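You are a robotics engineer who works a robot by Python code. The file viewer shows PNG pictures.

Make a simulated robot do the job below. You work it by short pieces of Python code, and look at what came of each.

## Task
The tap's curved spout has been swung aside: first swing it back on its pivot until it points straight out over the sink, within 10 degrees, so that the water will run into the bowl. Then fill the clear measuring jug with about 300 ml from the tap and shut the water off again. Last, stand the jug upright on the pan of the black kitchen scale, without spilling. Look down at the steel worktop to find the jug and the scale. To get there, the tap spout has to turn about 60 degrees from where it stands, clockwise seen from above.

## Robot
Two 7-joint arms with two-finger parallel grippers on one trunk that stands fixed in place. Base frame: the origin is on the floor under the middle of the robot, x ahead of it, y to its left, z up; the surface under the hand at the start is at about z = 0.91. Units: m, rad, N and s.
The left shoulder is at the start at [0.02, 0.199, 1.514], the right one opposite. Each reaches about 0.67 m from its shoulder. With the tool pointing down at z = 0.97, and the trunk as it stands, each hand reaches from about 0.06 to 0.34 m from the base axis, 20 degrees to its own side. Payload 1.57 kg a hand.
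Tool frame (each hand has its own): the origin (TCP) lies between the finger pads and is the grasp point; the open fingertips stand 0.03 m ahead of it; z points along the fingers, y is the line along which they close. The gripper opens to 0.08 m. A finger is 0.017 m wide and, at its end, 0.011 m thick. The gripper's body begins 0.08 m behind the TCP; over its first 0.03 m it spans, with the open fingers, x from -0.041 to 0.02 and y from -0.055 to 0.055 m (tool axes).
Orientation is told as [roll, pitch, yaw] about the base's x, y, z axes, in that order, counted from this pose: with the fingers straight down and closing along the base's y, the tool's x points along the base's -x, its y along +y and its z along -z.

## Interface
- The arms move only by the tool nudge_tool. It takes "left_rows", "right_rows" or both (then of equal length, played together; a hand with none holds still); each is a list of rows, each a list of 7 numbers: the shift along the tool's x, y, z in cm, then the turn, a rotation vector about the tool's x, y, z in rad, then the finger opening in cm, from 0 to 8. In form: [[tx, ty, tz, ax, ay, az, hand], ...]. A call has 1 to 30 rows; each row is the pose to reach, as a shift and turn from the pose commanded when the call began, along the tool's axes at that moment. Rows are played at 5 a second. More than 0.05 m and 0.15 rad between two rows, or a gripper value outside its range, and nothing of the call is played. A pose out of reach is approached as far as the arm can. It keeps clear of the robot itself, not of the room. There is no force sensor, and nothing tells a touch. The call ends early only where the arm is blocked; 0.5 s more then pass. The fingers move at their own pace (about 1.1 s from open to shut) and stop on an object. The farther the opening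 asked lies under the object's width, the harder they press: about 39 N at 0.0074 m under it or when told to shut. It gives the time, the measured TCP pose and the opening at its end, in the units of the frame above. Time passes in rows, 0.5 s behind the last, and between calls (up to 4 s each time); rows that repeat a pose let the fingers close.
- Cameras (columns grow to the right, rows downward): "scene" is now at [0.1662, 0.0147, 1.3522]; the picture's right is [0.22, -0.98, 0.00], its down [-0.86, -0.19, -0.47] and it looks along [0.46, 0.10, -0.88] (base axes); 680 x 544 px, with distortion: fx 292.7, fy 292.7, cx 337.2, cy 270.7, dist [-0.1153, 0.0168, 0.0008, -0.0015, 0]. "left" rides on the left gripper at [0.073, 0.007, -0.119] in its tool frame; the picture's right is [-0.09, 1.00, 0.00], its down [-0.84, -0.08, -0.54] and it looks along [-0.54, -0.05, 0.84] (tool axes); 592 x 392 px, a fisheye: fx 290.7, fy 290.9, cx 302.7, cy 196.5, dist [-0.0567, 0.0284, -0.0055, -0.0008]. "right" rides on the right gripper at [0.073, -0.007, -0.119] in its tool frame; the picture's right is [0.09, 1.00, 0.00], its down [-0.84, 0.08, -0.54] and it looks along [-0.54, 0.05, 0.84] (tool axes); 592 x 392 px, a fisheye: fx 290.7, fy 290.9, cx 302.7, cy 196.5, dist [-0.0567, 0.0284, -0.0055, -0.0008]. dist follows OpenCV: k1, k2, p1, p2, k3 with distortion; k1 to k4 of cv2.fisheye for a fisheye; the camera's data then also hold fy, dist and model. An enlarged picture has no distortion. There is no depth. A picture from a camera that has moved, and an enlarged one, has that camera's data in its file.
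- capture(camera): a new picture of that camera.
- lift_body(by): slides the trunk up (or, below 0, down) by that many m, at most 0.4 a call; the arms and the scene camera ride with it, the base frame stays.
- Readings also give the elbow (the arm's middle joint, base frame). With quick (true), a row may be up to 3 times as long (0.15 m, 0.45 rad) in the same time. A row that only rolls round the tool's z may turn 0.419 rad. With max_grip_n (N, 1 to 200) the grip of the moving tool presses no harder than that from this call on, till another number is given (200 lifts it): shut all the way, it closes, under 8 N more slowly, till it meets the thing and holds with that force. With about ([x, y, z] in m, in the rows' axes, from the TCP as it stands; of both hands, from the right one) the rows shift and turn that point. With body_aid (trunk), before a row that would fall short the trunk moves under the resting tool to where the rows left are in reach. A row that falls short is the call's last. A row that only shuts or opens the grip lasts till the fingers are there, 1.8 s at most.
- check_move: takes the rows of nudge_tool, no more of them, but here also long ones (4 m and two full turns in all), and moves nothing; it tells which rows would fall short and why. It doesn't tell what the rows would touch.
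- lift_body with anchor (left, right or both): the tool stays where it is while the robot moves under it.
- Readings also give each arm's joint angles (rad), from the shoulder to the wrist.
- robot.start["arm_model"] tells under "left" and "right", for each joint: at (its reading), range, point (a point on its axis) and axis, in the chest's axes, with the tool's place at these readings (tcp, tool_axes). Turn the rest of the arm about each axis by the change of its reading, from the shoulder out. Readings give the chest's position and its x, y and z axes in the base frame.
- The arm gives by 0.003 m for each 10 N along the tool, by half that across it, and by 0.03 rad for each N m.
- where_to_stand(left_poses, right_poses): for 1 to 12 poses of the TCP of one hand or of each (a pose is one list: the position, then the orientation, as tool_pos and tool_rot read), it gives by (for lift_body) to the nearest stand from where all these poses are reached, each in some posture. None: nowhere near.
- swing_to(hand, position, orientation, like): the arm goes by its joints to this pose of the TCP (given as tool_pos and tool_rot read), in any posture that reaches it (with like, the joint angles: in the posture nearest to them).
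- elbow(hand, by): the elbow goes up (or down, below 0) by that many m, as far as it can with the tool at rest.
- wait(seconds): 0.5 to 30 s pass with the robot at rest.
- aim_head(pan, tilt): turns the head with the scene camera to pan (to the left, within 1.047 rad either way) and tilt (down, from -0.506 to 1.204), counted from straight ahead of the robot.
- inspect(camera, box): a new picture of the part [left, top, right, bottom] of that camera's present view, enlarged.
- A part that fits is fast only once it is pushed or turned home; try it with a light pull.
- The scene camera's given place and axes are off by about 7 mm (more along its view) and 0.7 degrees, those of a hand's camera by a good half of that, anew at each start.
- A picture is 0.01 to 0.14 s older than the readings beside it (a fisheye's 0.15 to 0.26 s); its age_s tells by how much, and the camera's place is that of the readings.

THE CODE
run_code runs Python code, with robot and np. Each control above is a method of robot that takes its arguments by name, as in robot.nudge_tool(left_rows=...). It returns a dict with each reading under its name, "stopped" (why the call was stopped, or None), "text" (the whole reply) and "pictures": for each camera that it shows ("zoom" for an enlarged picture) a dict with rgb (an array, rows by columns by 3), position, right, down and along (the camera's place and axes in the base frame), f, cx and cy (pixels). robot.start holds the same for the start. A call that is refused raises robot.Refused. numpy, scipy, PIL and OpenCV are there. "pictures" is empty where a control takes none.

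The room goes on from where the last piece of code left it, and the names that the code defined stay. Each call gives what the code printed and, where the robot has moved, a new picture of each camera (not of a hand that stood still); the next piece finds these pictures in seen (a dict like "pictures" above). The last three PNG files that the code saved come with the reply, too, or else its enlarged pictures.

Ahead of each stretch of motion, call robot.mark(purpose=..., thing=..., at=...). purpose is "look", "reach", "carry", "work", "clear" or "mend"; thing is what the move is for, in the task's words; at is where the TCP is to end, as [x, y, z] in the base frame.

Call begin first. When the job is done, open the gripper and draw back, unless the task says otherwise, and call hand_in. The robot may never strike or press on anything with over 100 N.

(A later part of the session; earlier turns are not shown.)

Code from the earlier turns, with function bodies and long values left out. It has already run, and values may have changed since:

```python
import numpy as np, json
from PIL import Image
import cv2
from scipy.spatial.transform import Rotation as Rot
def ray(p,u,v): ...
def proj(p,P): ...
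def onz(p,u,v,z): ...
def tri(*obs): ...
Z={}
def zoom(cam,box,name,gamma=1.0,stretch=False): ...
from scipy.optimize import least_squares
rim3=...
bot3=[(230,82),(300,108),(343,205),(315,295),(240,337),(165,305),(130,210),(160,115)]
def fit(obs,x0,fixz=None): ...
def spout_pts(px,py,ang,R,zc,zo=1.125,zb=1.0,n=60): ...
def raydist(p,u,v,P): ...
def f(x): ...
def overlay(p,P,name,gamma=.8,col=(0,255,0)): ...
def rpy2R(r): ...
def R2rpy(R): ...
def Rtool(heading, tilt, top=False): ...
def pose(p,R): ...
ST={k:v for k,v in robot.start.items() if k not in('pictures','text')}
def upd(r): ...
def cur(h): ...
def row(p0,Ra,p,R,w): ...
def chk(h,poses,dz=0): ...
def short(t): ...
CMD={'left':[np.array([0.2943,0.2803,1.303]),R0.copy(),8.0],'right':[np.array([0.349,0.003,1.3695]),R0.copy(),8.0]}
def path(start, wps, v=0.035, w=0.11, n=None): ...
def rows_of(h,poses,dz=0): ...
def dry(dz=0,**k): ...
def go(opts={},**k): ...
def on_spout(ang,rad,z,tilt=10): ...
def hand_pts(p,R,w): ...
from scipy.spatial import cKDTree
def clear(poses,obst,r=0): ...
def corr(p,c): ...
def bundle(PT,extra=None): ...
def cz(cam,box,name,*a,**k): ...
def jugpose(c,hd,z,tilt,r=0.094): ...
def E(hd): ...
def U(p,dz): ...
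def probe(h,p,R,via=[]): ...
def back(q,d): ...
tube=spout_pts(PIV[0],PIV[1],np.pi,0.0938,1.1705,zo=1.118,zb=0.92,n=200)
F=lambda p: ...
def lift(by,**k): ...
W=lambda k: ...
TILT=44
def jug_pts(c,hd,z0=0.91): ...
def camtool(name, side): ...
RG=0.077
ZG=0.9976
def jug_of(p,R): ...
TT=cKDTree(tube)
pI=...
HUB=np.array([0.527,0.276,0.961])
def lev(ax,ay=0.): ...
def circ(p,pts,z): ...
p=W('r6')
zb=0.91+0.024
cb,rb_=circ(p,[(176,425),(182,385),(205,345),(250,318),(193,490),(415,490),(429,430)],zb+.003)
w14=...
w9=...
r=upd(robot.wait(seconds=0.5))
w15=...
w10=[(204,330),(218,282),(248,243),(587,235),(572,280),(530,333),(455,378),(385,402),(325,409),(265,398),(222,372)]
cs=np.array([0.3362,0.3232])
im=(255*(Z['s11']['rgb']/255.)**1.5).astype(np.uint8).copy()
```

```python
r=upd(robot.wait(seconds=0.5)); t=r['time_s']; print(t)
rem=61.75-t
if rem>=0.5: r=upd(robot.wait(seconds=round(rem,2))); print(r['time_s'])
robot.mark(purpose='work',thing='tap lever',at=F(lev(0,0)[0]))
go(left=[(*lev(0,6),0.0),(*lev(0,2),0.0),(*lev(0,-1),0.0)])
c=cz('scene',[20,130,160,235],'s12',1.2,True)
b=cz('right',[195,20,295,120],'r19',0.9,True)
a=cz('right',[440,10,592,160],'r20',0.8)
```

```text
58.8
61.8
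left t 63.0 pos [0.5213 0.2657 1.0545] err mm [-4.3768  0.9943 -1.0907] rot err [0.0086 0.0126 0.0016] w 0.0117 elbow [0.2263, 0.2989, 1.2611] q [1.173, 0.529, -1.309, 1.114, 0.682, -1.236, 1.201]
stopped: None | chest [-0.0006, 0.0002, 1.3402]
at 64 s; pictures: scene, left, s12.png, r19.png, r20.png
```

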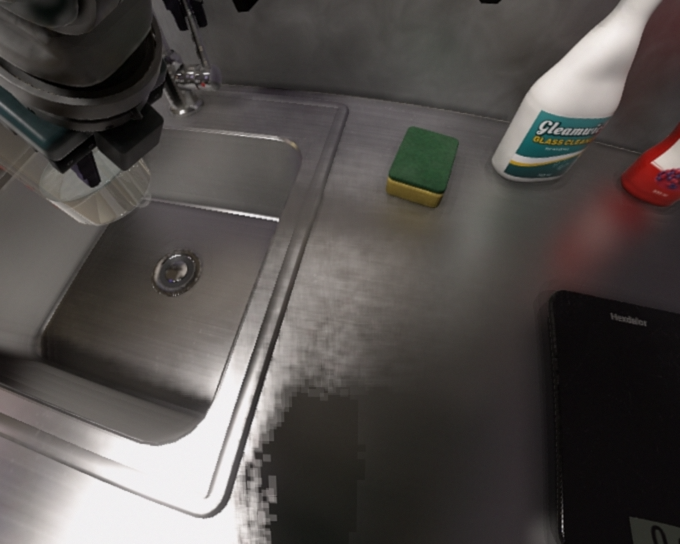

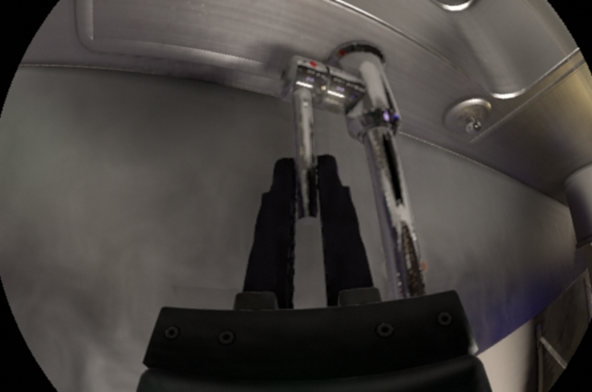

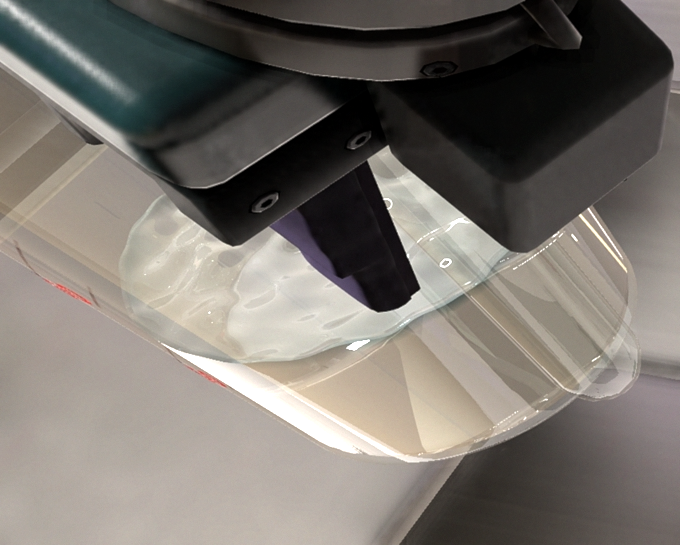

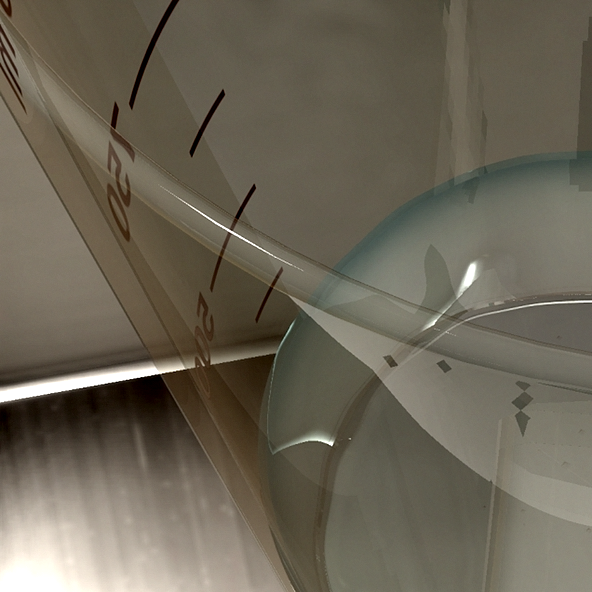

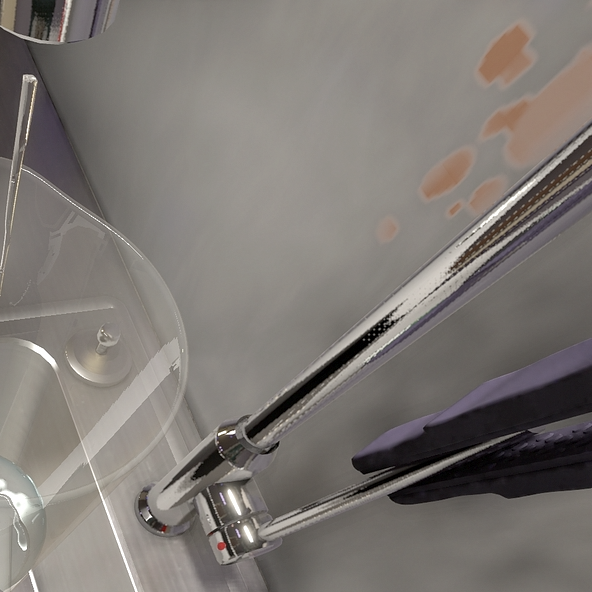

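```python
a=cz('right',[440,10,592,160],'r21',0.8)
c=cz('scene',[20,130,160,235],'s13',1.2,True)
b=cz('right',[190,0,410,170],'r22',0.9,True)
```

```text
at 69 s; pictures: r21.png, s13.png, r22.png
```

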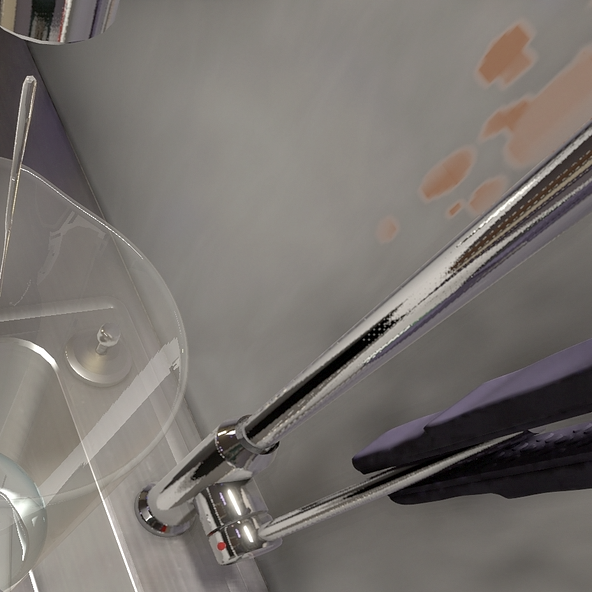

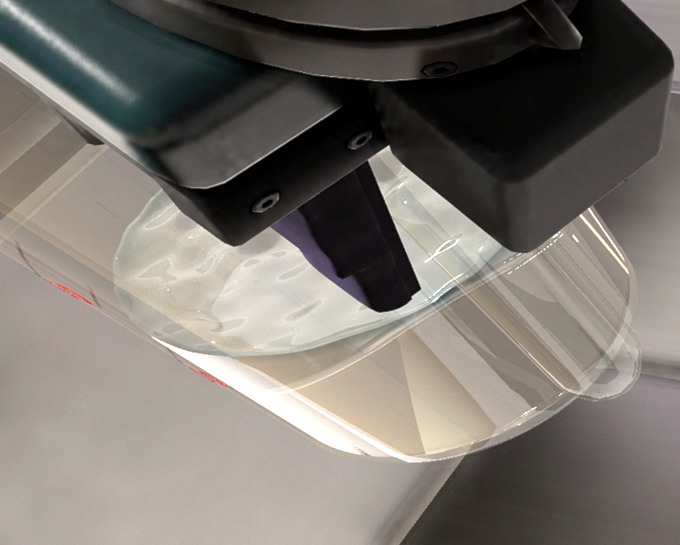

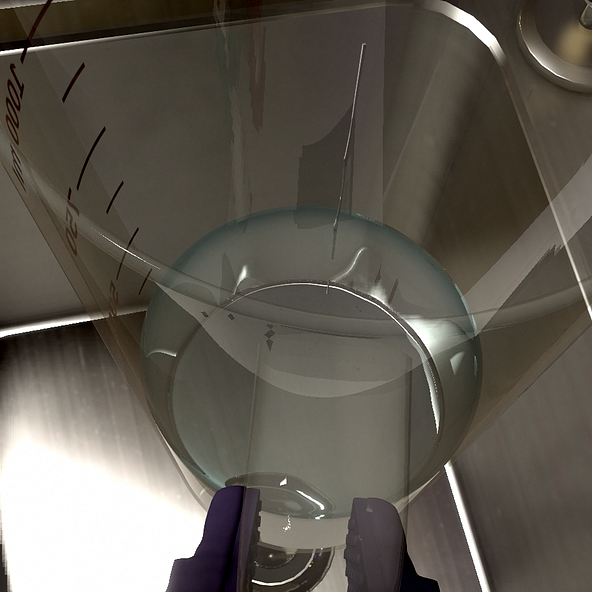

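```python
q=lev(0,-1)
robot.mark(purpose='work',thing='tap lever',at=F(q[0]+[.006,-.001,0]))
go(opts=dict(max_grip_n=35),left=[(q[0]+[.001,-.001,0],q[1],0.0),(q[0]+[.004,-.001,0],q[1],0.0),(q[0]+[.006,-.001,0],q[1],0.0)])
b=cz('left',[255,30,415,240],'l10',0.7)
c=cz('scene',[20,130,160,235],'s14',1.2,True)
a=cz('right',[440,10,592,160],'r23',0.8)
```

```text
left t 69.5 pos [0.5246 0.266  1.0548] err mm [-7.0768  2.2943 -0.7907] rot err [0.0185 0.0307 0.0111] w 0.0116 elbow [0.2287, 0.2896, 1.2613] q [1.189, 0.487, -1.309, 1.04, 0.691, -1.241, 1.173]
stopped: None | chest [-0.001, 0.0005, 1.3402]
at 70 s; pictures: scene, left, l10.png, s14.png, r23.png
```

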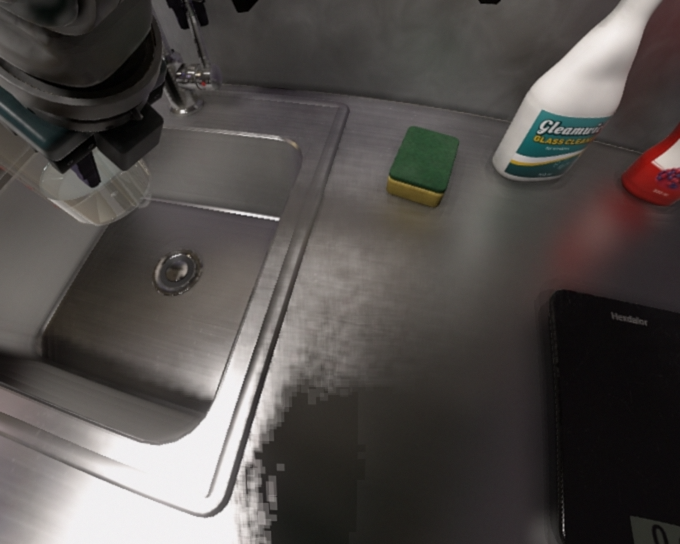

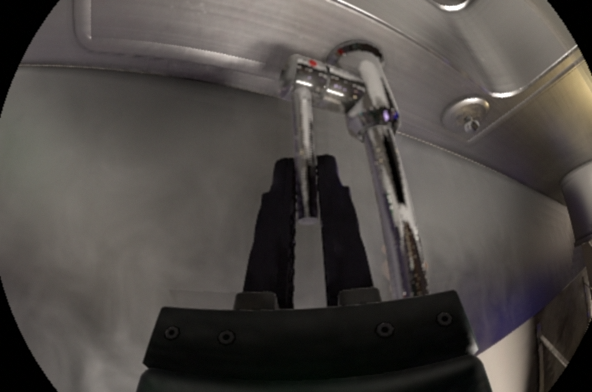

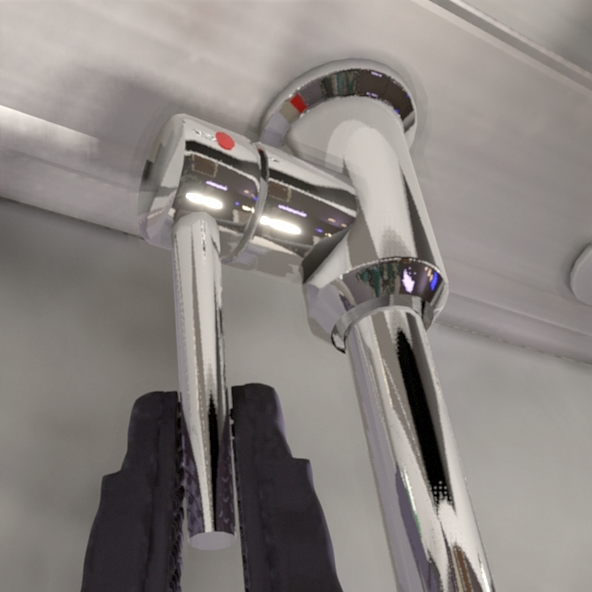

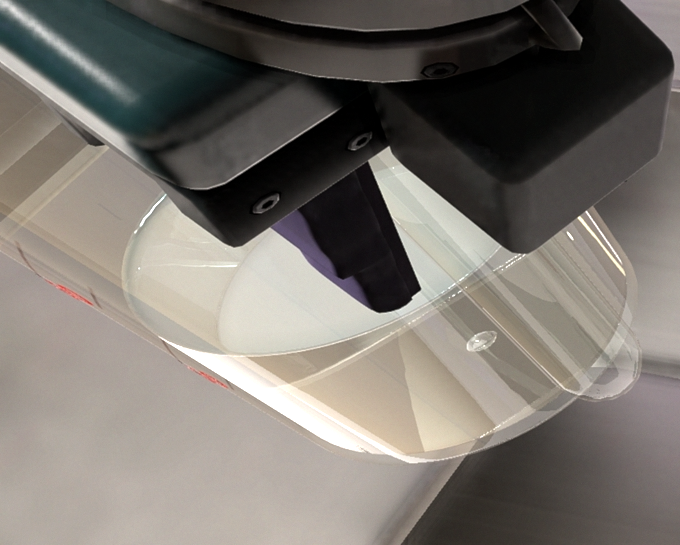

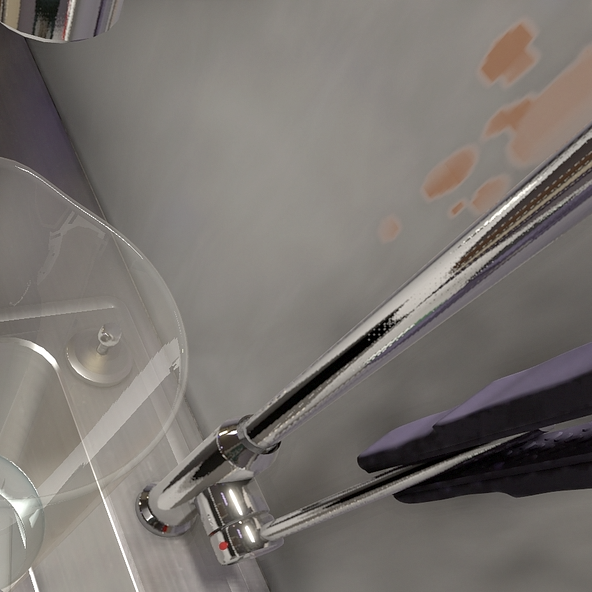

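```python
# lever angle: camera turned so that the hub's dot matches, then the tip's angle on its circle
TIP0=np.array([0.528,0.2665,1.068]); 
def lever_angle(k,tip,dot,collar):
    p=W(k); DOT0=np.array([0.5118,0.2742,0.9625]); COL=np.array([0.526,0.3325,0.998])
    def f(x):
        Q=Rot.from_rotvec([0,-x[0],0]).as_matrix(); q=corr(p,np.r_[x[1:4],x[4:7]])
        P=[HUB+Q@(TIP0-HUB),HUB+Q@(DOT0-HUB),COL]
        return np.r_[(proj(q,P)-np.array([tip,dot,collar])).ravel()/1.5,x[1:4]/.0012,x[4:7]/.003]
    r=least_squares(f,np.zeros(7),x_scale=.01); return round(np.degrees(r.x[0]),2),np.round(r.fun[:6],1)
print('shut  ',lever_angle('l8',(207,541),(240,135),(396,325)))
print('4 deg ',lever_angle('l9',(207,541),(239,130),(394,327)))
print('now   ',lever_angle('l10',(211,540),(225,141),(386,327)))
a=cz('scene',[10,140,110,220],'s15',1.3,True)
b=cz('right',[195,20,295,120],'r24',0.9,True)
c=cz('right',[225,50,375,180],'r25',0.9,True)
```

```text
shut   (np.float64(-0.65), array([-0.5, -0.8, -1. , -0.1,  1.9,  1.4]))
4 deg  (np.float64(2.16), array([ 0.1,  0.1, -0.7, -0. ,  0.9, -0. ]))
now    (np.float64(0.31), array([-0.3, -0.1, -1. , -1. ,  1.7,  1.5]))
at 70 s; pictures: s15.png, r24.png, r25.png
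```

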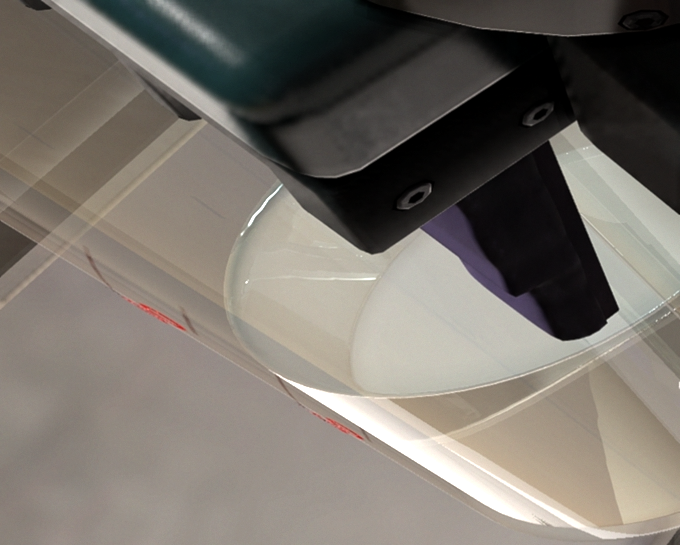

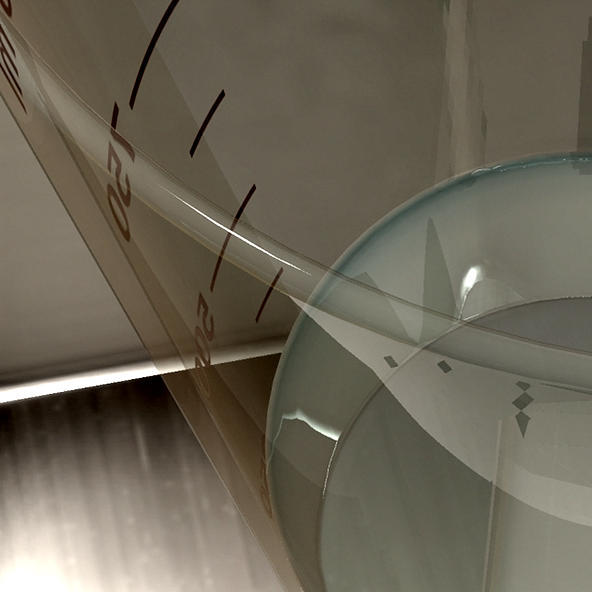

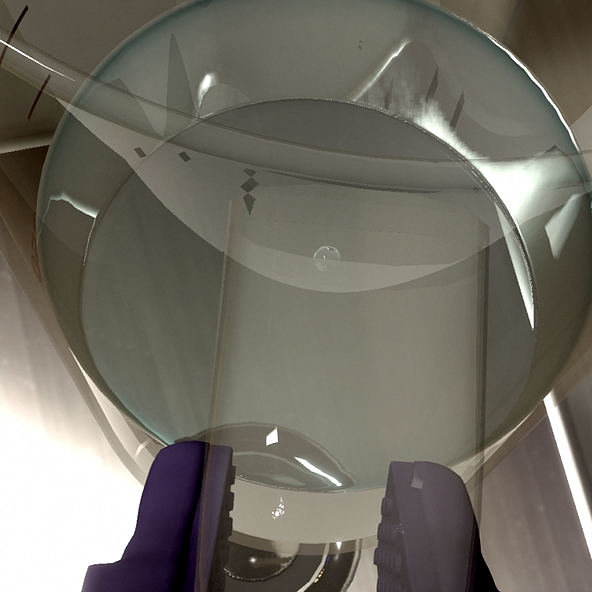

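```python
# shape: r0 fixed; k taper, H, mark heights h1..h8, azimuths; poses per view group
mk={'j1':{1:[(178,217),(217,217)],2:[(181,247),(259,241)],3:[(186,279),(235,277)],4:[(192,312),(280,306)],5:[(197,347),(251,346)],6:[(202,382),(303,375)],7:[(208,422),(270,423)],8:[(215,464),(329,456)]},
    'r24':{1:[(327,406),(307,450)],2:[(305,341),(273,429)],3:[(282,268),(257,321)],4:[(254,185),(212,290)],5:[(223,90),(191,156)],6:[None,(131,108)]},
    's15':{2:[(277,379),None],3:[(178,307),None],4:[(87,248),None]}}
grp={'j1':0,'j3':0,'r24':1,'r25':1,'r22':1,'s15':2,'s14':2}
base={'j3':bot3,'r22':[(300,552),(255,545),(345,547)],'s14':[(370,460),(415,463),(500,447),(555,418),(625,340)]}
rimo={'j3':rim3}
side={'r24':[(20,130),(160,370),(285,583)],'r22':[(500,420),(570,350)],'s14':[(10,250),(150,338),(320,445),(600,215),(630,270)]}
wat={'r24':[(268,440),(272,390),(285,340),(310,297),(350,249),(400,208),(460,175),(520,158),(580,152),(272,520),(290,565)],
     'r25':[(36,225),(50,140),(95,70),(160,15),(490,35),(560,110),(585,160),(70,345),(110,402),(160,442),(310,491),(360,490),(545,400),(585,320)],
     's15':[(224,290),(230,258),(250,220),(275,190),(232,325),(260,360),(300,387),(350,398),(400,398),(480,387),(560,362),(620,335),(670,305)],
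     's14':[(121,275),(240,356),(340,343),(440,306),(510,263)]}
th=np.linspace(0,2*np.pi,721)
def model(x):
    k,H=x[0:2]; h=x[2:10]; ph=x[10:13]; r0=0.0497
    res=[]
    def frame(g):
        y=x[13+6*g:19+6*g]; Q=Rot.from_rotvec([y[3],y[4],0]).as_matrix()@Rot.from_rotvec([0,0,y[5]]).as_matrix(); return y[:3],Q
    def cd(p,P,pts):
        uv=proj(p,P); out=[]
        for q in pts:
            d=np.linalg.norm(uv-q,axis=1); i=min(max(d.argmin(),1),len(uv)-2); t=uv[i+1]-uv[i-1]; t/=np.linalg.norm(t); e=q-uv[i]; out.append(e[0]*t[1]-e[1]*t[0])
        return np.array(out)
    ring=lambda r,z:np.c_[r*np.cos(th),r*np.sin(th),np.full(len(th),z)]
    for v,m in mk.items():
        B,Q=frame(grp[v])
        for i,ends in m.items():
            for j,uv in enumerate(ends):
                if uv is None: continue
                a=ph[0] if j==0 else (ph[1] if i%2 else ph[2]); r=r0+k*h[i-1]+0.0003
                res.append((proj(WW[v],B+Q@[r*np.cos(a),r*np.sin(a),h[i-1]])[0]-uv)/1.5)
    for v,pts in base.items(): B,Q=frame(grp[v]); res.append(cd(WW[v],ring(r0,0.001)@Q.T+B,pts)/3)
    for v,pts in rimo.items(): B,Q=frame(grp[v]); res.append(cd(WW[v],ring(r0+k*H+x[31],H)@Q.T+B,pts)/3)
    for v,pts in side.items():
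        B,Q=frame(grp[v]); zs=np.linspace(0,.15,301)
        for u in pts:
            o,d=ray(WW[v],*u); A=B+np.outer(zs,Q[:,2])-o; o2,d2=Q.T@(o-B),Q.T@d
            P=o2+np.outer((zs-o2[2])/d2[2],d2); res.append([np.min(np.hypot(P[:,0],P[:,1])-(r0+k*zs))/0.0004])
    for v,pts in wat.items():
        B,Q=frame(grp[v]); hw=x[32+(grp[v]-1)]; res.append(cd(WW[v],ring(r0+k*hw-x[34],0)+B+Q[:,2]*hw,pts)/2)
    for g in range(3): res.append(x[16+6*g:18+6*g]/(0.006 if g==0 else 0.015))
    res.append([ph[0]*100,(x[31]-.001)/.001,(x[19+3]-x[25+3])/.008,(x[19+4]-x[25+4])/.008])
    return np.concatenate(res)
WW={k:W(k) for k in grp}
x0=np.r_[.06,.145,[.02,.036,.051,.066,.08,.094,.107,.12],0,.25,.42,[.131,-.026,.91,0,0,np.radians(-178)],[.333,.322,.932,0,0,np.radians(135)],[.335,.322,.932,0,0,np.radians(135)],.001,.042,.042,.0015]
r=least_squares(model,x0,loss='soft_l1',x_scale=.01,max_nfev=60); x=r.x
print('rms',np.sqrt(np.mean(r.fun**2)),'k,H',x[:2],'h',x[2:10],'ph',x[10:13]);print(x[13:31].reshape(3,6),x[31:])
print('volume right, scene:',np.interp(x[32:34],x[2:10],np.arange(1,9)*125))
JFIT=x.copy()
```

```text
rms 1.0737878317997585 k,H [0.0644 0.142 ] h [0.0212 0.0372 0.0534 0.0682 0.0824 0.0962 0.1096 0.1226] ph [0.     0.1767 0.3074]
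[[ 0.1304 -0.0276  0.9085 -0.006   0.0002 -3.0209]
 [ 0.3318  0.3216  0.9334  0.0036  0.0047  2.4652]
 [ 0.3313  0.3211  0.9315  0.0042  0.008   2.5286]] [0.0014 0.0465 0.0467 0.0015]
volume right, scene: [321.6577 323.1548]
at 70 s; pictures: none, as the robot has not moved
```

```python
p,R,_=CMD['left']
robot.mark(purpose='clear',thing='tap lever',at=F(p))
go(left=[(p,R,3.2)])
b=cz('left',[255,30,415,240],'l11',0.7)
a=cz('right',[440,10,592,160],'r26',0.8)
```

```text
left t 70.3 pos [0.5323 0.2612 1.0559] err mm [ 0.6232 -2.5057  0.3093] rot err [0.0014 0.0016 0.0058] w 0.0324 elbow [0.2299, 0.2882, 1.2607] q [1.182, 0.49, -1.302, 1.045, 0.682, -1.208, 1.183]
stopped: None | chest [-0.001, -0.001, 1.3385]
at 70 s; pictures: scene, left, l11.png, r26.png
```

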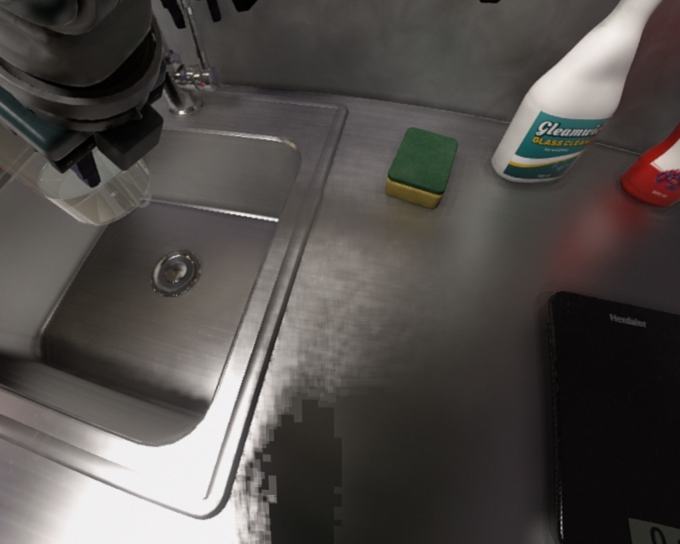

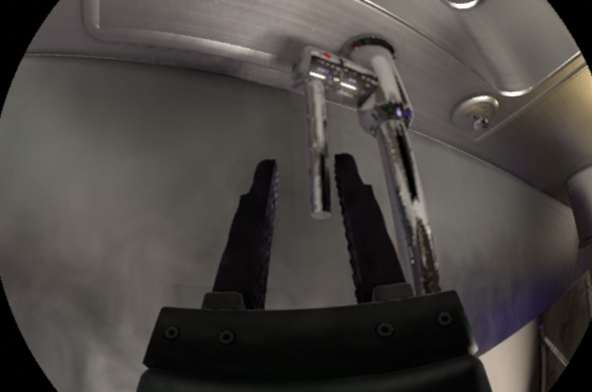

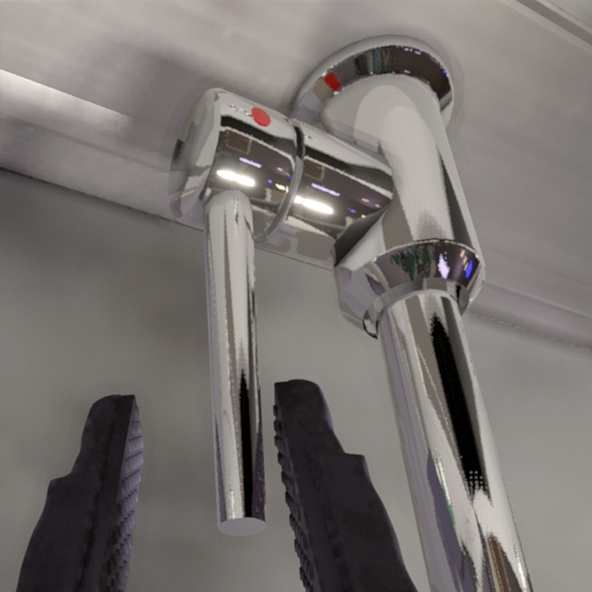

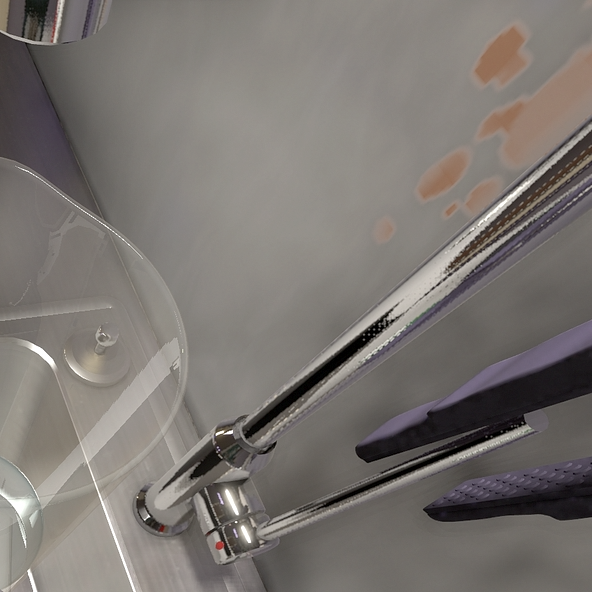

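```python
print('left now',lever_angle('l11',(242,526),(261,117),(420,312)))
import matplotlib
def pair(k1,k2,box,name,s=4):
    ims=[cv2.resize((255*(Z[k]['rgb'][box[1]:box[3],box[0]:box[2]]/255.)**.7).astype(np.uint8),None,fx=s,fy=s,interpolation=cv2.INTER_CUBIC) for k in(k1,k2)]
    Image.fromarray(np.vstack(ims)).save(name)
pair('r8','r26',(470,380,592,470),'p1.png',5)
pair('r8','r26',(120,405,300,580),'p2.png',3)
def shift(k1,k2,u,v,w=22):
    a=cv2.cvtColor(Z[k1]['rgb'],cv2.COLOR_RGB2GRAY)[v-w:v+w,u-w:u+w]; b=cv2.cvtColor(Z[k2]['rgb'],cv2.COLOR_RGB2GRAY)
    y0,x0=max(v-w-25,0),max(u-w-25,0); m=cv2.matchTemplate(b[y0:v+w+25,x0:u+w+25],a,cv2.TM_CCOEFF_NORMED); j,i=np.unravel_index(m.argmax(),m.shape)
    return (u,v),(x0+i+w,y0+j+w),round(float(m.max()),2)
for uv in[(376,237),(487,70),(440,200),(103,343),(240,445),(160,512),(225,520)]: print(shift('r8','r26',*uv))
```

```text
left now (np.float64(0.29), array([-0.6, -0.8, -0.5, -0.7,  1.6,  2. ]))
Traceback (most recent call last):
  File "code48", line 3, in <module>
    import matplotlib
ModuleNotFoundError: No module named 'matplotlib'
at 70 s; pictures: none, as the robot has not moved
```

```python
def pair(k1,k2,box,name,s=4):
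    ims=[cv2.resize((255*(Z[k]['rgb'][box[1]:box[3],box[0]:box[2]]/255.)**.7).astype(np.uint8),None,fx=s,fy=s,interpolation=cv2.INTER_CUBIC) for k in(k1,k2)]
    Image.fromarray(np.vstack(ims)).save(name)
pair('r8','r26',(470,380,592,470),'p1.png',5)
pair('r8','r26',(120,405,300,580),'p2.png',3)
def shift(k1,k2,u,v,w=22):
    a=cv2.cvtColor(Z[k1]['rgb'],cv2.COLOR_RGB2GRAY)[v-w:v+w,u-w:u+w]; b=cv2.cvtColor(Z[k2]['rgb'],cv2.COLOR_RGB2GRAY)
    y0,x0=max(v-w-25,0),max(u-w-25,0); m=cv2.matchTemplate(b[y0:v+w+25,x0:u+w+25],a,cv2.TM_CCOEFF_NORMED); j,i=np.unravel_index(m.argmax(),m.shape)
    return (u,v),(int(x0+i+w),int(y0+j+w)),round(float(m.max()),2)
SH=[shift('r8','r26',*uv) for uv in[(376,237),(487,70),(440,200),(103,343),(240,445),(160,512),(225,520)]]
for s_ in SH: print(s_)
# camera change from static features, then where a still-shut lever's tip would appear
p8=W('r8')
def onx(p,u,v,x): o,d=ray(p,u,v); return o+d*(x-o[0])/d[0]
P3=[onx(p8,*s_[0],x) for s_,x in zip(SH,[.605,.605,.605,.522,.515,.52,.515])]
f=lambda c:np.r_[(proj(corr(p8,c),P3)-np.array([s_[1] for s_ in SH])).ravel()/.7,c[:3]/.003,c[3:]/.015]
c=least_squares(f,np.zeros(6),x_scale=.01).x; print(c,f(c)[:14])
T8=onx(p8,532,422,.528)
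for a_ in(0,1,2): print(a_,proj(corr(p8,c),HUB+Rot.from_rotvec([0,-np.radians(a_),0]).as_matrix()@(T8-HUB)))
```

```text
((376, 237), (385, 229), 0.93)
((487, 70), (502, 55), 0.97)
((440, 200), (451, 191), 0.97)
((103, 343), (105, 338), 0.86)
((240, 445), (244, 442), 0.94)
((160, 512), (162, 510), 0.99)
((225, 520), (228, 518), 0.95)
[ 0.     -0.0009  0.0016 -0.0077  0.0002 -0.0013] [-0.3703  0.0186 -0.0181  0.3388  0.2212 -0.5716  0.3685 -0.0228  0.0047
  0.0207 -0.041  -0.1307 -0.0712  0.2792]
0 [[544.0013 418.7302]]
1 [[540.0263 419.5238]]
2 [[535.8587 420.4008]]
at 70 s; pictures: p1.png, p2.png
```

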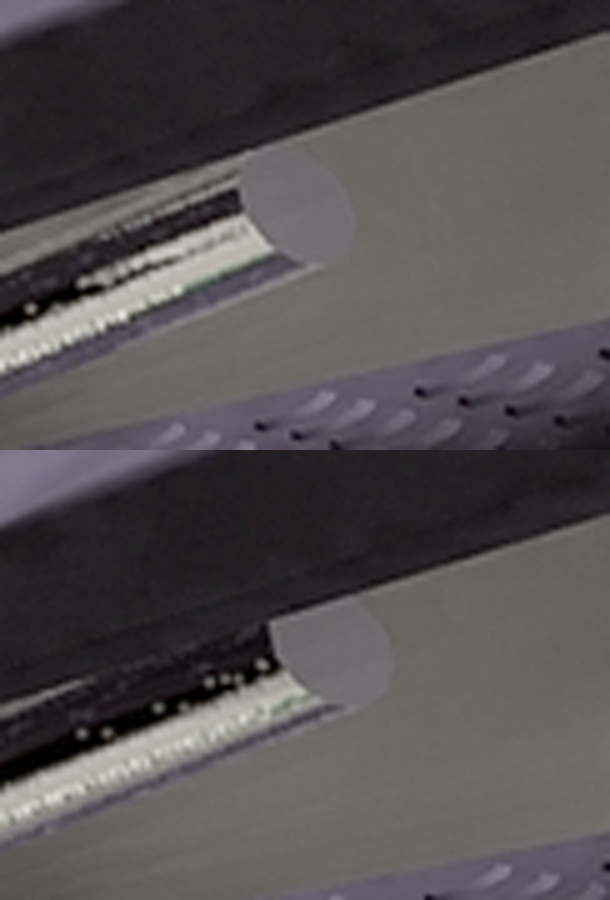

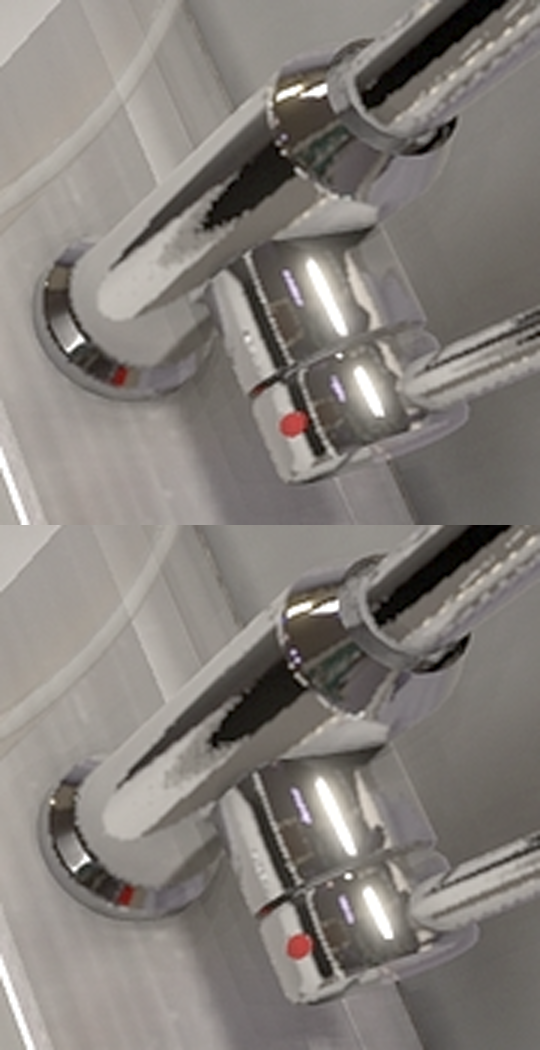

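```python
p,R,_=CMD['left']; PL0=p.copy()
rowsL=[(p+[0,.005,0],R,1.6),(p+[0,.005,0],R,0.0),(p+[.006,.006,0],R,0.0),(p+[.011,.0065,0],R,0.0)]
print(dry(left=rowsL),clear([(rowsL[-1][0],R,3.2)],tube,.012))
robot.mark(purpose='mend',thing='tap lever',at=F(rowsL[-1][0]))
go(opts=dict(max_grip_n=39),left=rowsL)
b=cz('left',[255,30,415,240],'l12',0.7)
a=cz('right',[440,10,592,160],'r27',0.8)
```

```text
every row is in reach [0.0161]
left t 72.1 pos [0.5324 0.2693 1.0563] err mm [-10.2768  -0.9057   0.7093] rot err [0.0168 0.0218 0.0083] w 0.0115 elbow [0.2362, 0.283, 1.2637] q [1.199, 0.463, -1.297, 0.967, 0.696, -1.204, 1.131]
stopped: None | chest [-0.0024, 0.0002, 1.3395]
at 72 s; pictures: scene, right, left, l12.png, r27.png
```

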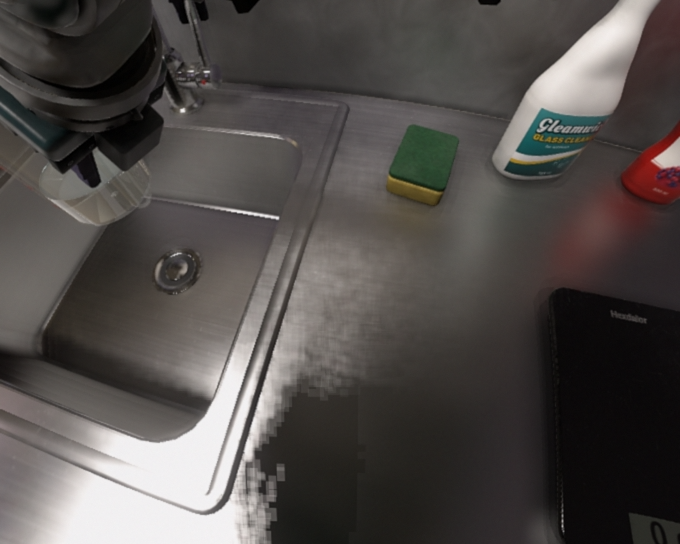

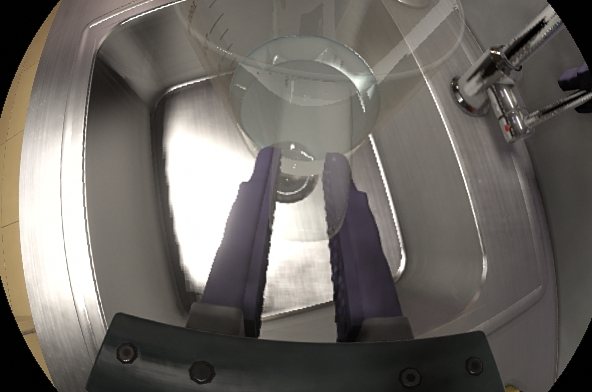

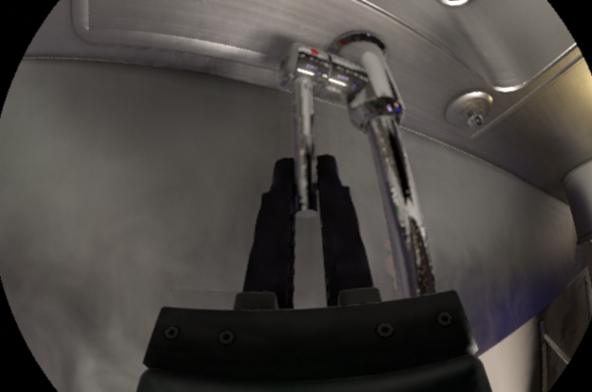

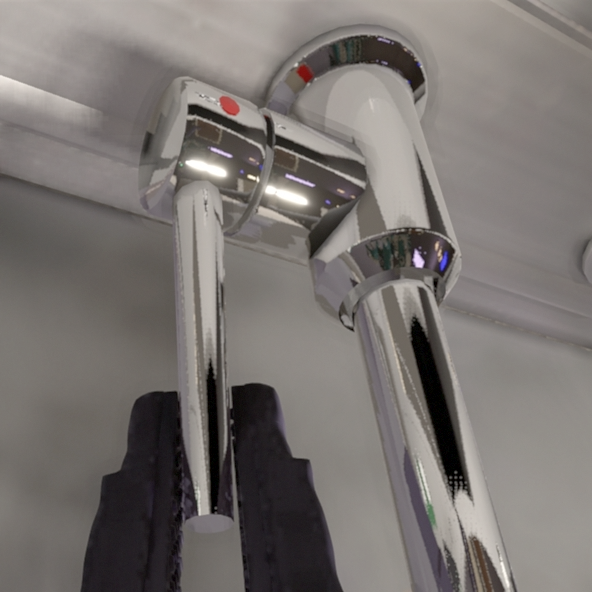

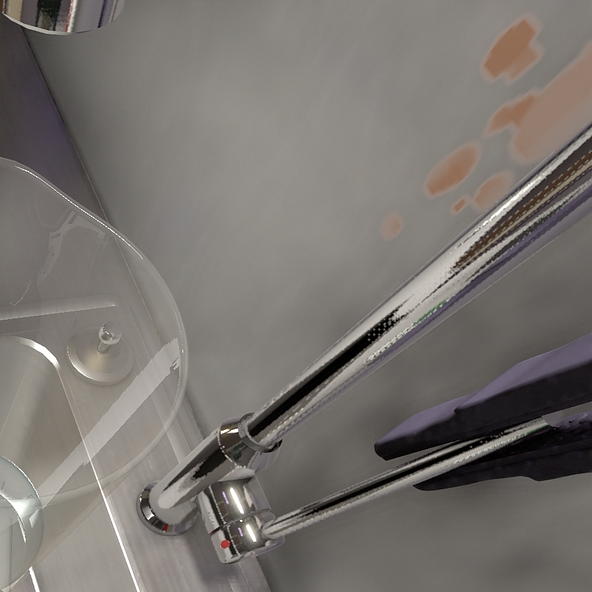

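```python
print('left now',lever_angle('l12',(208,522),(229,105),(395,299)))
AM=robot.start['arm_model']
def fk(h,q,chest):
    m=AM[h]; R=np.eye(3); t=np.zeros(3); pts=[];axs=[]
    for i in range(7):
        p=R@np.array(m['point'][i])+t; a=R@np.array(m['axis'][i]); pts.append(p); axs.append(a)
        Q=Rot.from_rotvec(a/np.linalg.norm(a)*(q[i]-m['at'][i])).as_matrix(); R=Q@R; t=Q@(t-p)+p
    return R@np.array(m['tcp'])+t+chest,R@np.array(m['tool_axes']).T,np.array(pts)+chest,np.array(axs)
def follow(h,q,poses,chest):
    q=np.array(q,float); out=[]
    for p,R,*_ in poses:
        for it in range(30):
            P,Rr,pts,axs=fk(h,q,chest); e=np.r_[p-P,Rot.from_matrix(R@Rr.T).as_rotvec()]
            J=np.vstack([np.cross(axs,P-pts).T,axs.T]); q=q+0.4*np.linalg.pinv(J,1e-4)@e
        out.append((q.copy(),fk(h,q,chest)[2]))
    return out
ch=np.array(ST['chest position'])
o=follow('right',[0.771,1.03,-1.48,2.011,-1.401,0.923,-1.401],pI,ch); print('model check',o[-1][0],o[-1][1][3],ST['right_elbow'])
SC=np.array([0.228,-0.245])
for hd in(-125,-135,-145):
    s=jugpose(SC,hd,ZG+.021,TILT,RG)
    pJ=path(CMD['right'],[(*jugpose([.285,.215],-98,ZG+.028,TILT,RG),0),(*jugpose([.255,.05],-96,ZG+.05,TILT,RG),0),(*jugpose([.238,-.12],(hd-100)/2,ZG+.058,TILT,RG),0),(*U(s,.025),0)],v=0.028,w=0.08)
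    o=follow('right',ST['right_joint angles'],pJ+[s,back(s,.035)],ch)
    print(hd,len(pJ),dry(right=pJ+[(*s,0),(*back(s,.035),5)]),'elbow',o[-2][1][3],'min y',min(a[1][3][1] for a in o),'wrist',o[-2][1][5],o[-2][0])
```

```text
left now (np.float64(-1.46), array([-0.9, -0.9, -1. , -0.9,  2.4,  2.5]))
model check [ 0.9005 -0.322  -1.4495  1.0081 -2.3456  0.7354  0.0877] [ 0.1909 -0.0984  1.2061] [0.2048, -0.1005, 1.2217]
-125 26 every row is in reach elbow [-0.0557 -0.4276  1.3282] min y -0.4391268482838224 wrist [ 0.1002 -0.4276  1.1697] [ 1.4827  1.9558 -2.3139  1.9789 -0.7327  0.5643 -1.7854]
-135 26 every row is in reach elbow [-0.0867 -0.4152  1.3265] min y -0.4390198930106311 wrist [ 0.0704 -0.4026  1.1697] [ 1.5117  2.0904 -2.3889  2.1223 -0.9008  0.4086 -1.5915]
-145 27 every row is in reach elbow [-0.0283 -0.4329  1.3707] min y -0.438952018877637 wrist [ 0.0454 -0.3728  1.1697] [ 0.7587  1.8952 -2.0398  2.2567 -1.8565 -0.2755 -0.4543]
at 72 s; pictures: scene
```

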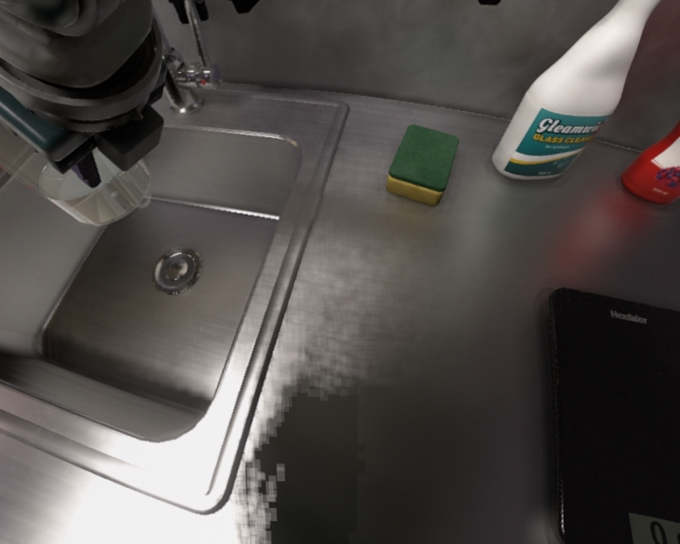

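```python
SC=np.array([0.226,-0.244])
opts={}
for hd in(-38,-43,-48,-53):
    s=jugpose(SC,hd,ZG+.021,TILT,RG)
    pJ=path(CMD['right'],[(*jugpose([.283,.215],-93,ZG+.027,TILT,RG),0),(*jugpose([.24,.075],-74,ZG+.042,TILT,RG),0),(*jugpose([.228,-.09],hd-10,ZG+.052,TILT,RG),0),(*U(s,.028),0)],v=0.028,w=0.08)
    ret=[(*back(s,.025),5),(*U(back(s,.035),.09),5)]
    o=follow('right',ST['right_joint angles'],pJ+[s]+ret,ch)
    # worst case for the elbow: anywhere on its circle
    S_=ch+[.02,-.1989,0]; wc=[]
    for a in o:
        d=a[1][5]-S_; L=np.linalg.norm(d); u=d/L; x_=(.244**2-.222**2+L*L)/(2*L); wc.append(S_[1]+u[1]*x_-np.sqrt(max(.244**2-x_**2,0))*np.sqrt(1-u[1]**2))
    print(hd,len(pJ),dry(right=pJ+[(*s,0)]+ret),'| elbow min y',round(min(a[1][3][1] for a in o),3),'worst',round(min(wc),3),'wrist',o[-3][1][5],o[-1][1][5],'q',o[-3][0])
    opts[hd]=(s,pJ)
```

```text
-38 25 right hand would fall short: row 28 (row 28: joint 4, 6 at its end (1 is at the shoulder); short by 0.083 m and 0.0 rad; another posture of the arm reaches the last pose; with body_aid the robot looks for a place from which the rows are in reach) | elbow min y -0.357 worst -0.361 wrist [ 0.4016 -0.3812  1.1697] [ 0.4304 -0.4008  1.2833] q [ 1.1628  0.662  -1.6011  0.5252 -1.1241  1.8338 -2.6586]
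-43 25 every row is in reach | elbow min y -0.372 worst -0.375 wrist [ 0.389  -0.396   1.1697] [ 0.4068 -0.4126  1.2848] q [ 1.1444  0.7532 -1.5778  0.6317 -1.0855  1.7901 -2.5718]
-48 25 every row is in reach | elbow min y -0.385 worst -0.389 wrist [ 0.3752 -0.4096  1.1697] [ 0.3914 -0.4277  1.2848] q [ 1.1227  0.8392 -1.5584  0.7287 -1.0462  1.7421 -2.4939]
-53 25 every row is in reach | elbow min y -0.397 worst -0.401 wrist [ 0.3601 -0.422   1.1697] [ 0.3748 -0.4414  1.2848] q [ 1.0984  0.9222 -1.5431  0.8208 -1.0057  1.6887 -2.4231]
at 72 s; pictures: scene
```

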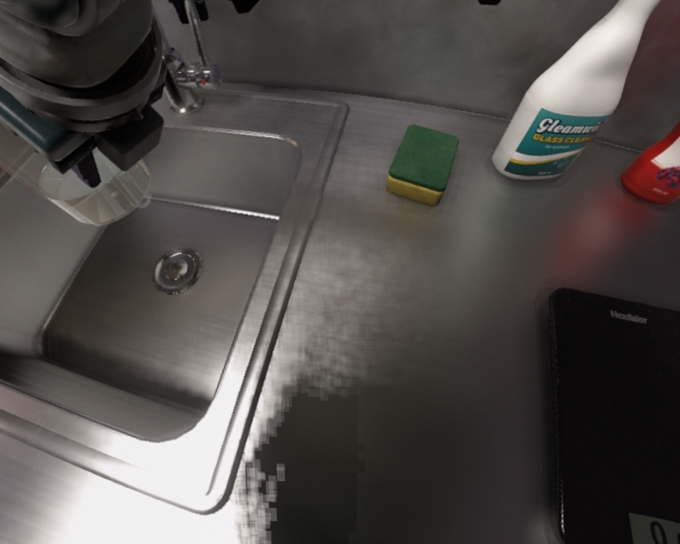

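```python
p,R,_=CMD['left']; p1=p-[.007,0,0]
pK=[(p1,R,0.0),(p1,R,3.4)]+path([p1,R,3.4],[(p1-R[:,2]*.05+[0,0,.008],R,3.4),(np.array([.488,.243,1.145]),R,4.0)],v=0.028)
t=dry(left=pK); print(len(pK),t,clear(pK,tube,.012).min())
if 'every row' in t:
    robot.mark(purpose='clear',thing='tap lever',at=F(pK[-1][0]))
    go(left=pK)
a=cz('right',[440,10,592,160],'r28',0.8)
SH=[shift('r8','r28',*uv) for uv in[(376,237),(487,70),(440,200),(103,343),(240,445),(160,512),(225,520)]]
f=lambda c:np.r_[(proj(corr(p8,c),P3)-np.array([s_[1] for s_ in SH])).ravel()/.7,c[:3]/.003,c[3:]/.015]
c=least_squares(f,np.zeros(6),x_scale=.01).x
for a_ in(0,1): print(a_,proj(corr(p8,c),HUB+Rot.from_rotvec([0,-np.radians(a_),0]).as_matrix()@(T8-HUB))-[532,422])
pair('r8','r28',(470,380,592,470),'p1.png',5)
```

```text
7 every row is in reach 0.01918292922923408
left t 74.2 pos [0.4878 0.2437 1.145 ] err mm [-0.2  0.7  0. ] rot err [ 0.0014  0.0016 -0.0042] w 0.0403 elbow [0.2175, 0.3252, 1.2942] q [1.319, 0.663, -1.269, 1.531, 0.787, -1.566, 1.302]
stopped: None | chest [0.0003, 0.0007, 1.3366]
0 [[12.0013 -3.2698]]
1 [[ 8.0263 -2.4762]]
at 74 s; pictures: scene, right, left, r28.png, p1.png
```

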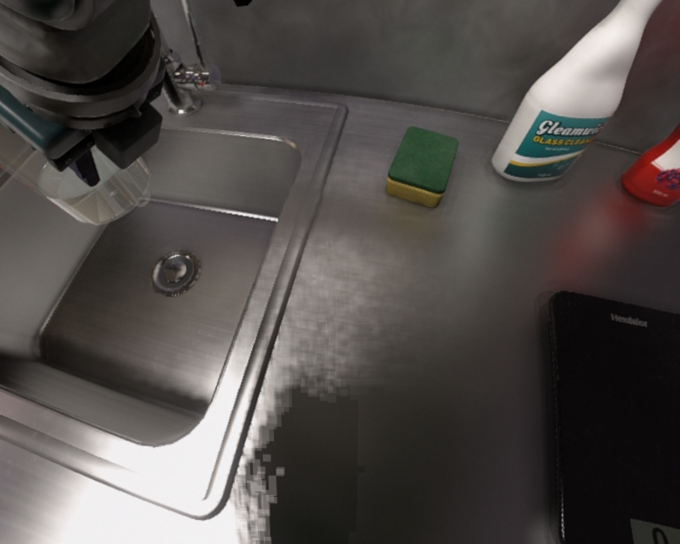

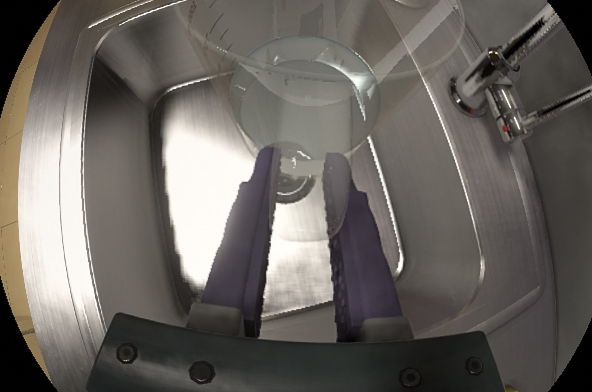

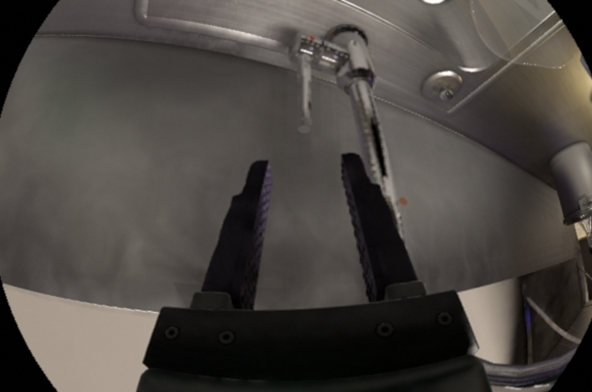

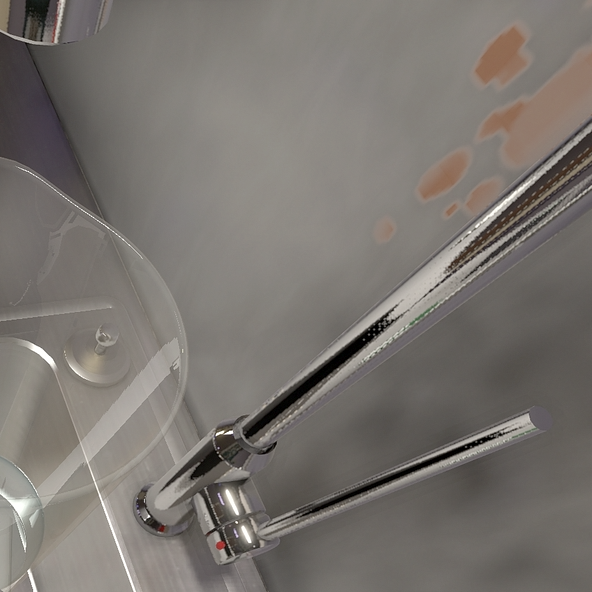

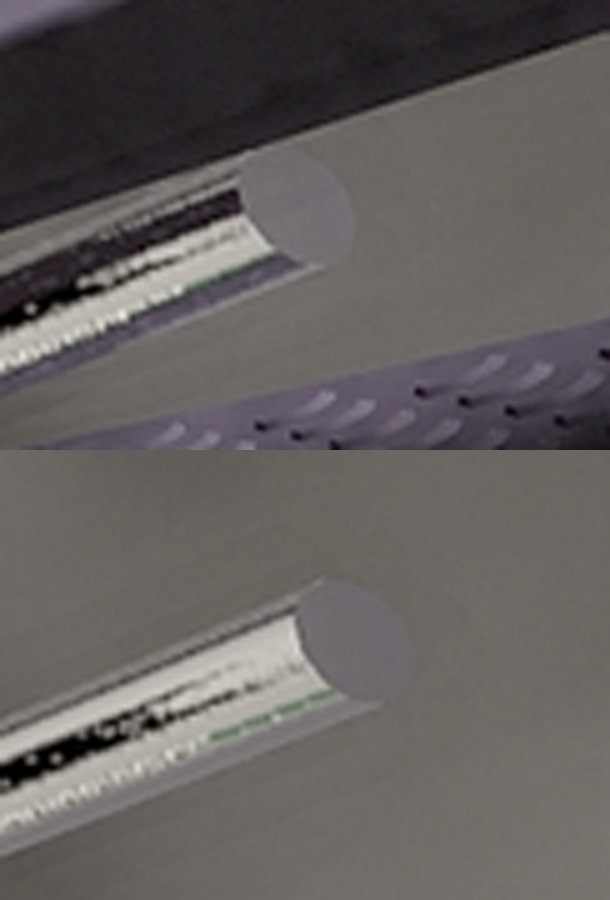

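```python
HS=-44
s=jugpose(SC,HS,ZG+.021,TILT,RG)
pJ=path(CMD['right'],[(*jugpose([.283,.215],-93,ZG+.029,TILT,RG),0),(*jugpose([.24,.075],-74,ZG+.044,TILT,RG),0),(*jugpose([.228,-.09],HS-10,ZG+.054,TILT,RG),0),(*jugpose(SC+[0,.03],HS-1,ZG+.05,TILT,RG),0),(*U(s,.015),0)],v=0.027,w=0.08)
t=dry(right=pJ+[(*s,0)]); print(len(pJ),t)
TL=cKDTree(hand_pts(*CMD['left']))
print('jug-left',min([TL.query(jug_of(p,R))[0].min() for p,R,w in pJ]),'jug-spout',min([TT.query(jug_of(p,R))[0].min()-.013 for p,R,w in pJ]))
print(np.array([p for p,R,w in pJ])[::3])
if 'every row' in t:
    robot.mark(purpose='carry',thing='measuring jug',at=F(s[0]))
    go(right=pJ)
```

```text
26 every row is in reach
jug-left 0.09598596331222825 jug-spout 0.02479380752343114
[[ 0.3096  0.2449  1.0226]
 [ 0.297   0.2082  1.0233]
 [ 0.2783  0.1344  1.0268]
 [ 0.2651  0.0557  1.0354]
 [ 0.2618 -0.0238  1.0437]
 [ 0.2688 -0.1035  1.0501]
 [ 0.2754 -0.1837  1.0514]
 [ 0.2801 -0.2601  1.0482]
 [ 0.2813 -0.2952  1.035 ]]
right t 80.0 pos [ 0.2821 -0.298   1.0321] err mm [ 0.7108 -0.5113 -1.5   ] rot err [-0.0012 -0.0085 -0.0039] w 0.0217 elbow [0.1829, -0.3606, 1.2689] q [1.147, 0.845, -1.524, 0.784, -1.1, 1.78, -2.485]
stopped: None | chest [0.0007, 0.0002, 1.3422]
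at 80 s; pictures: scene, right
```

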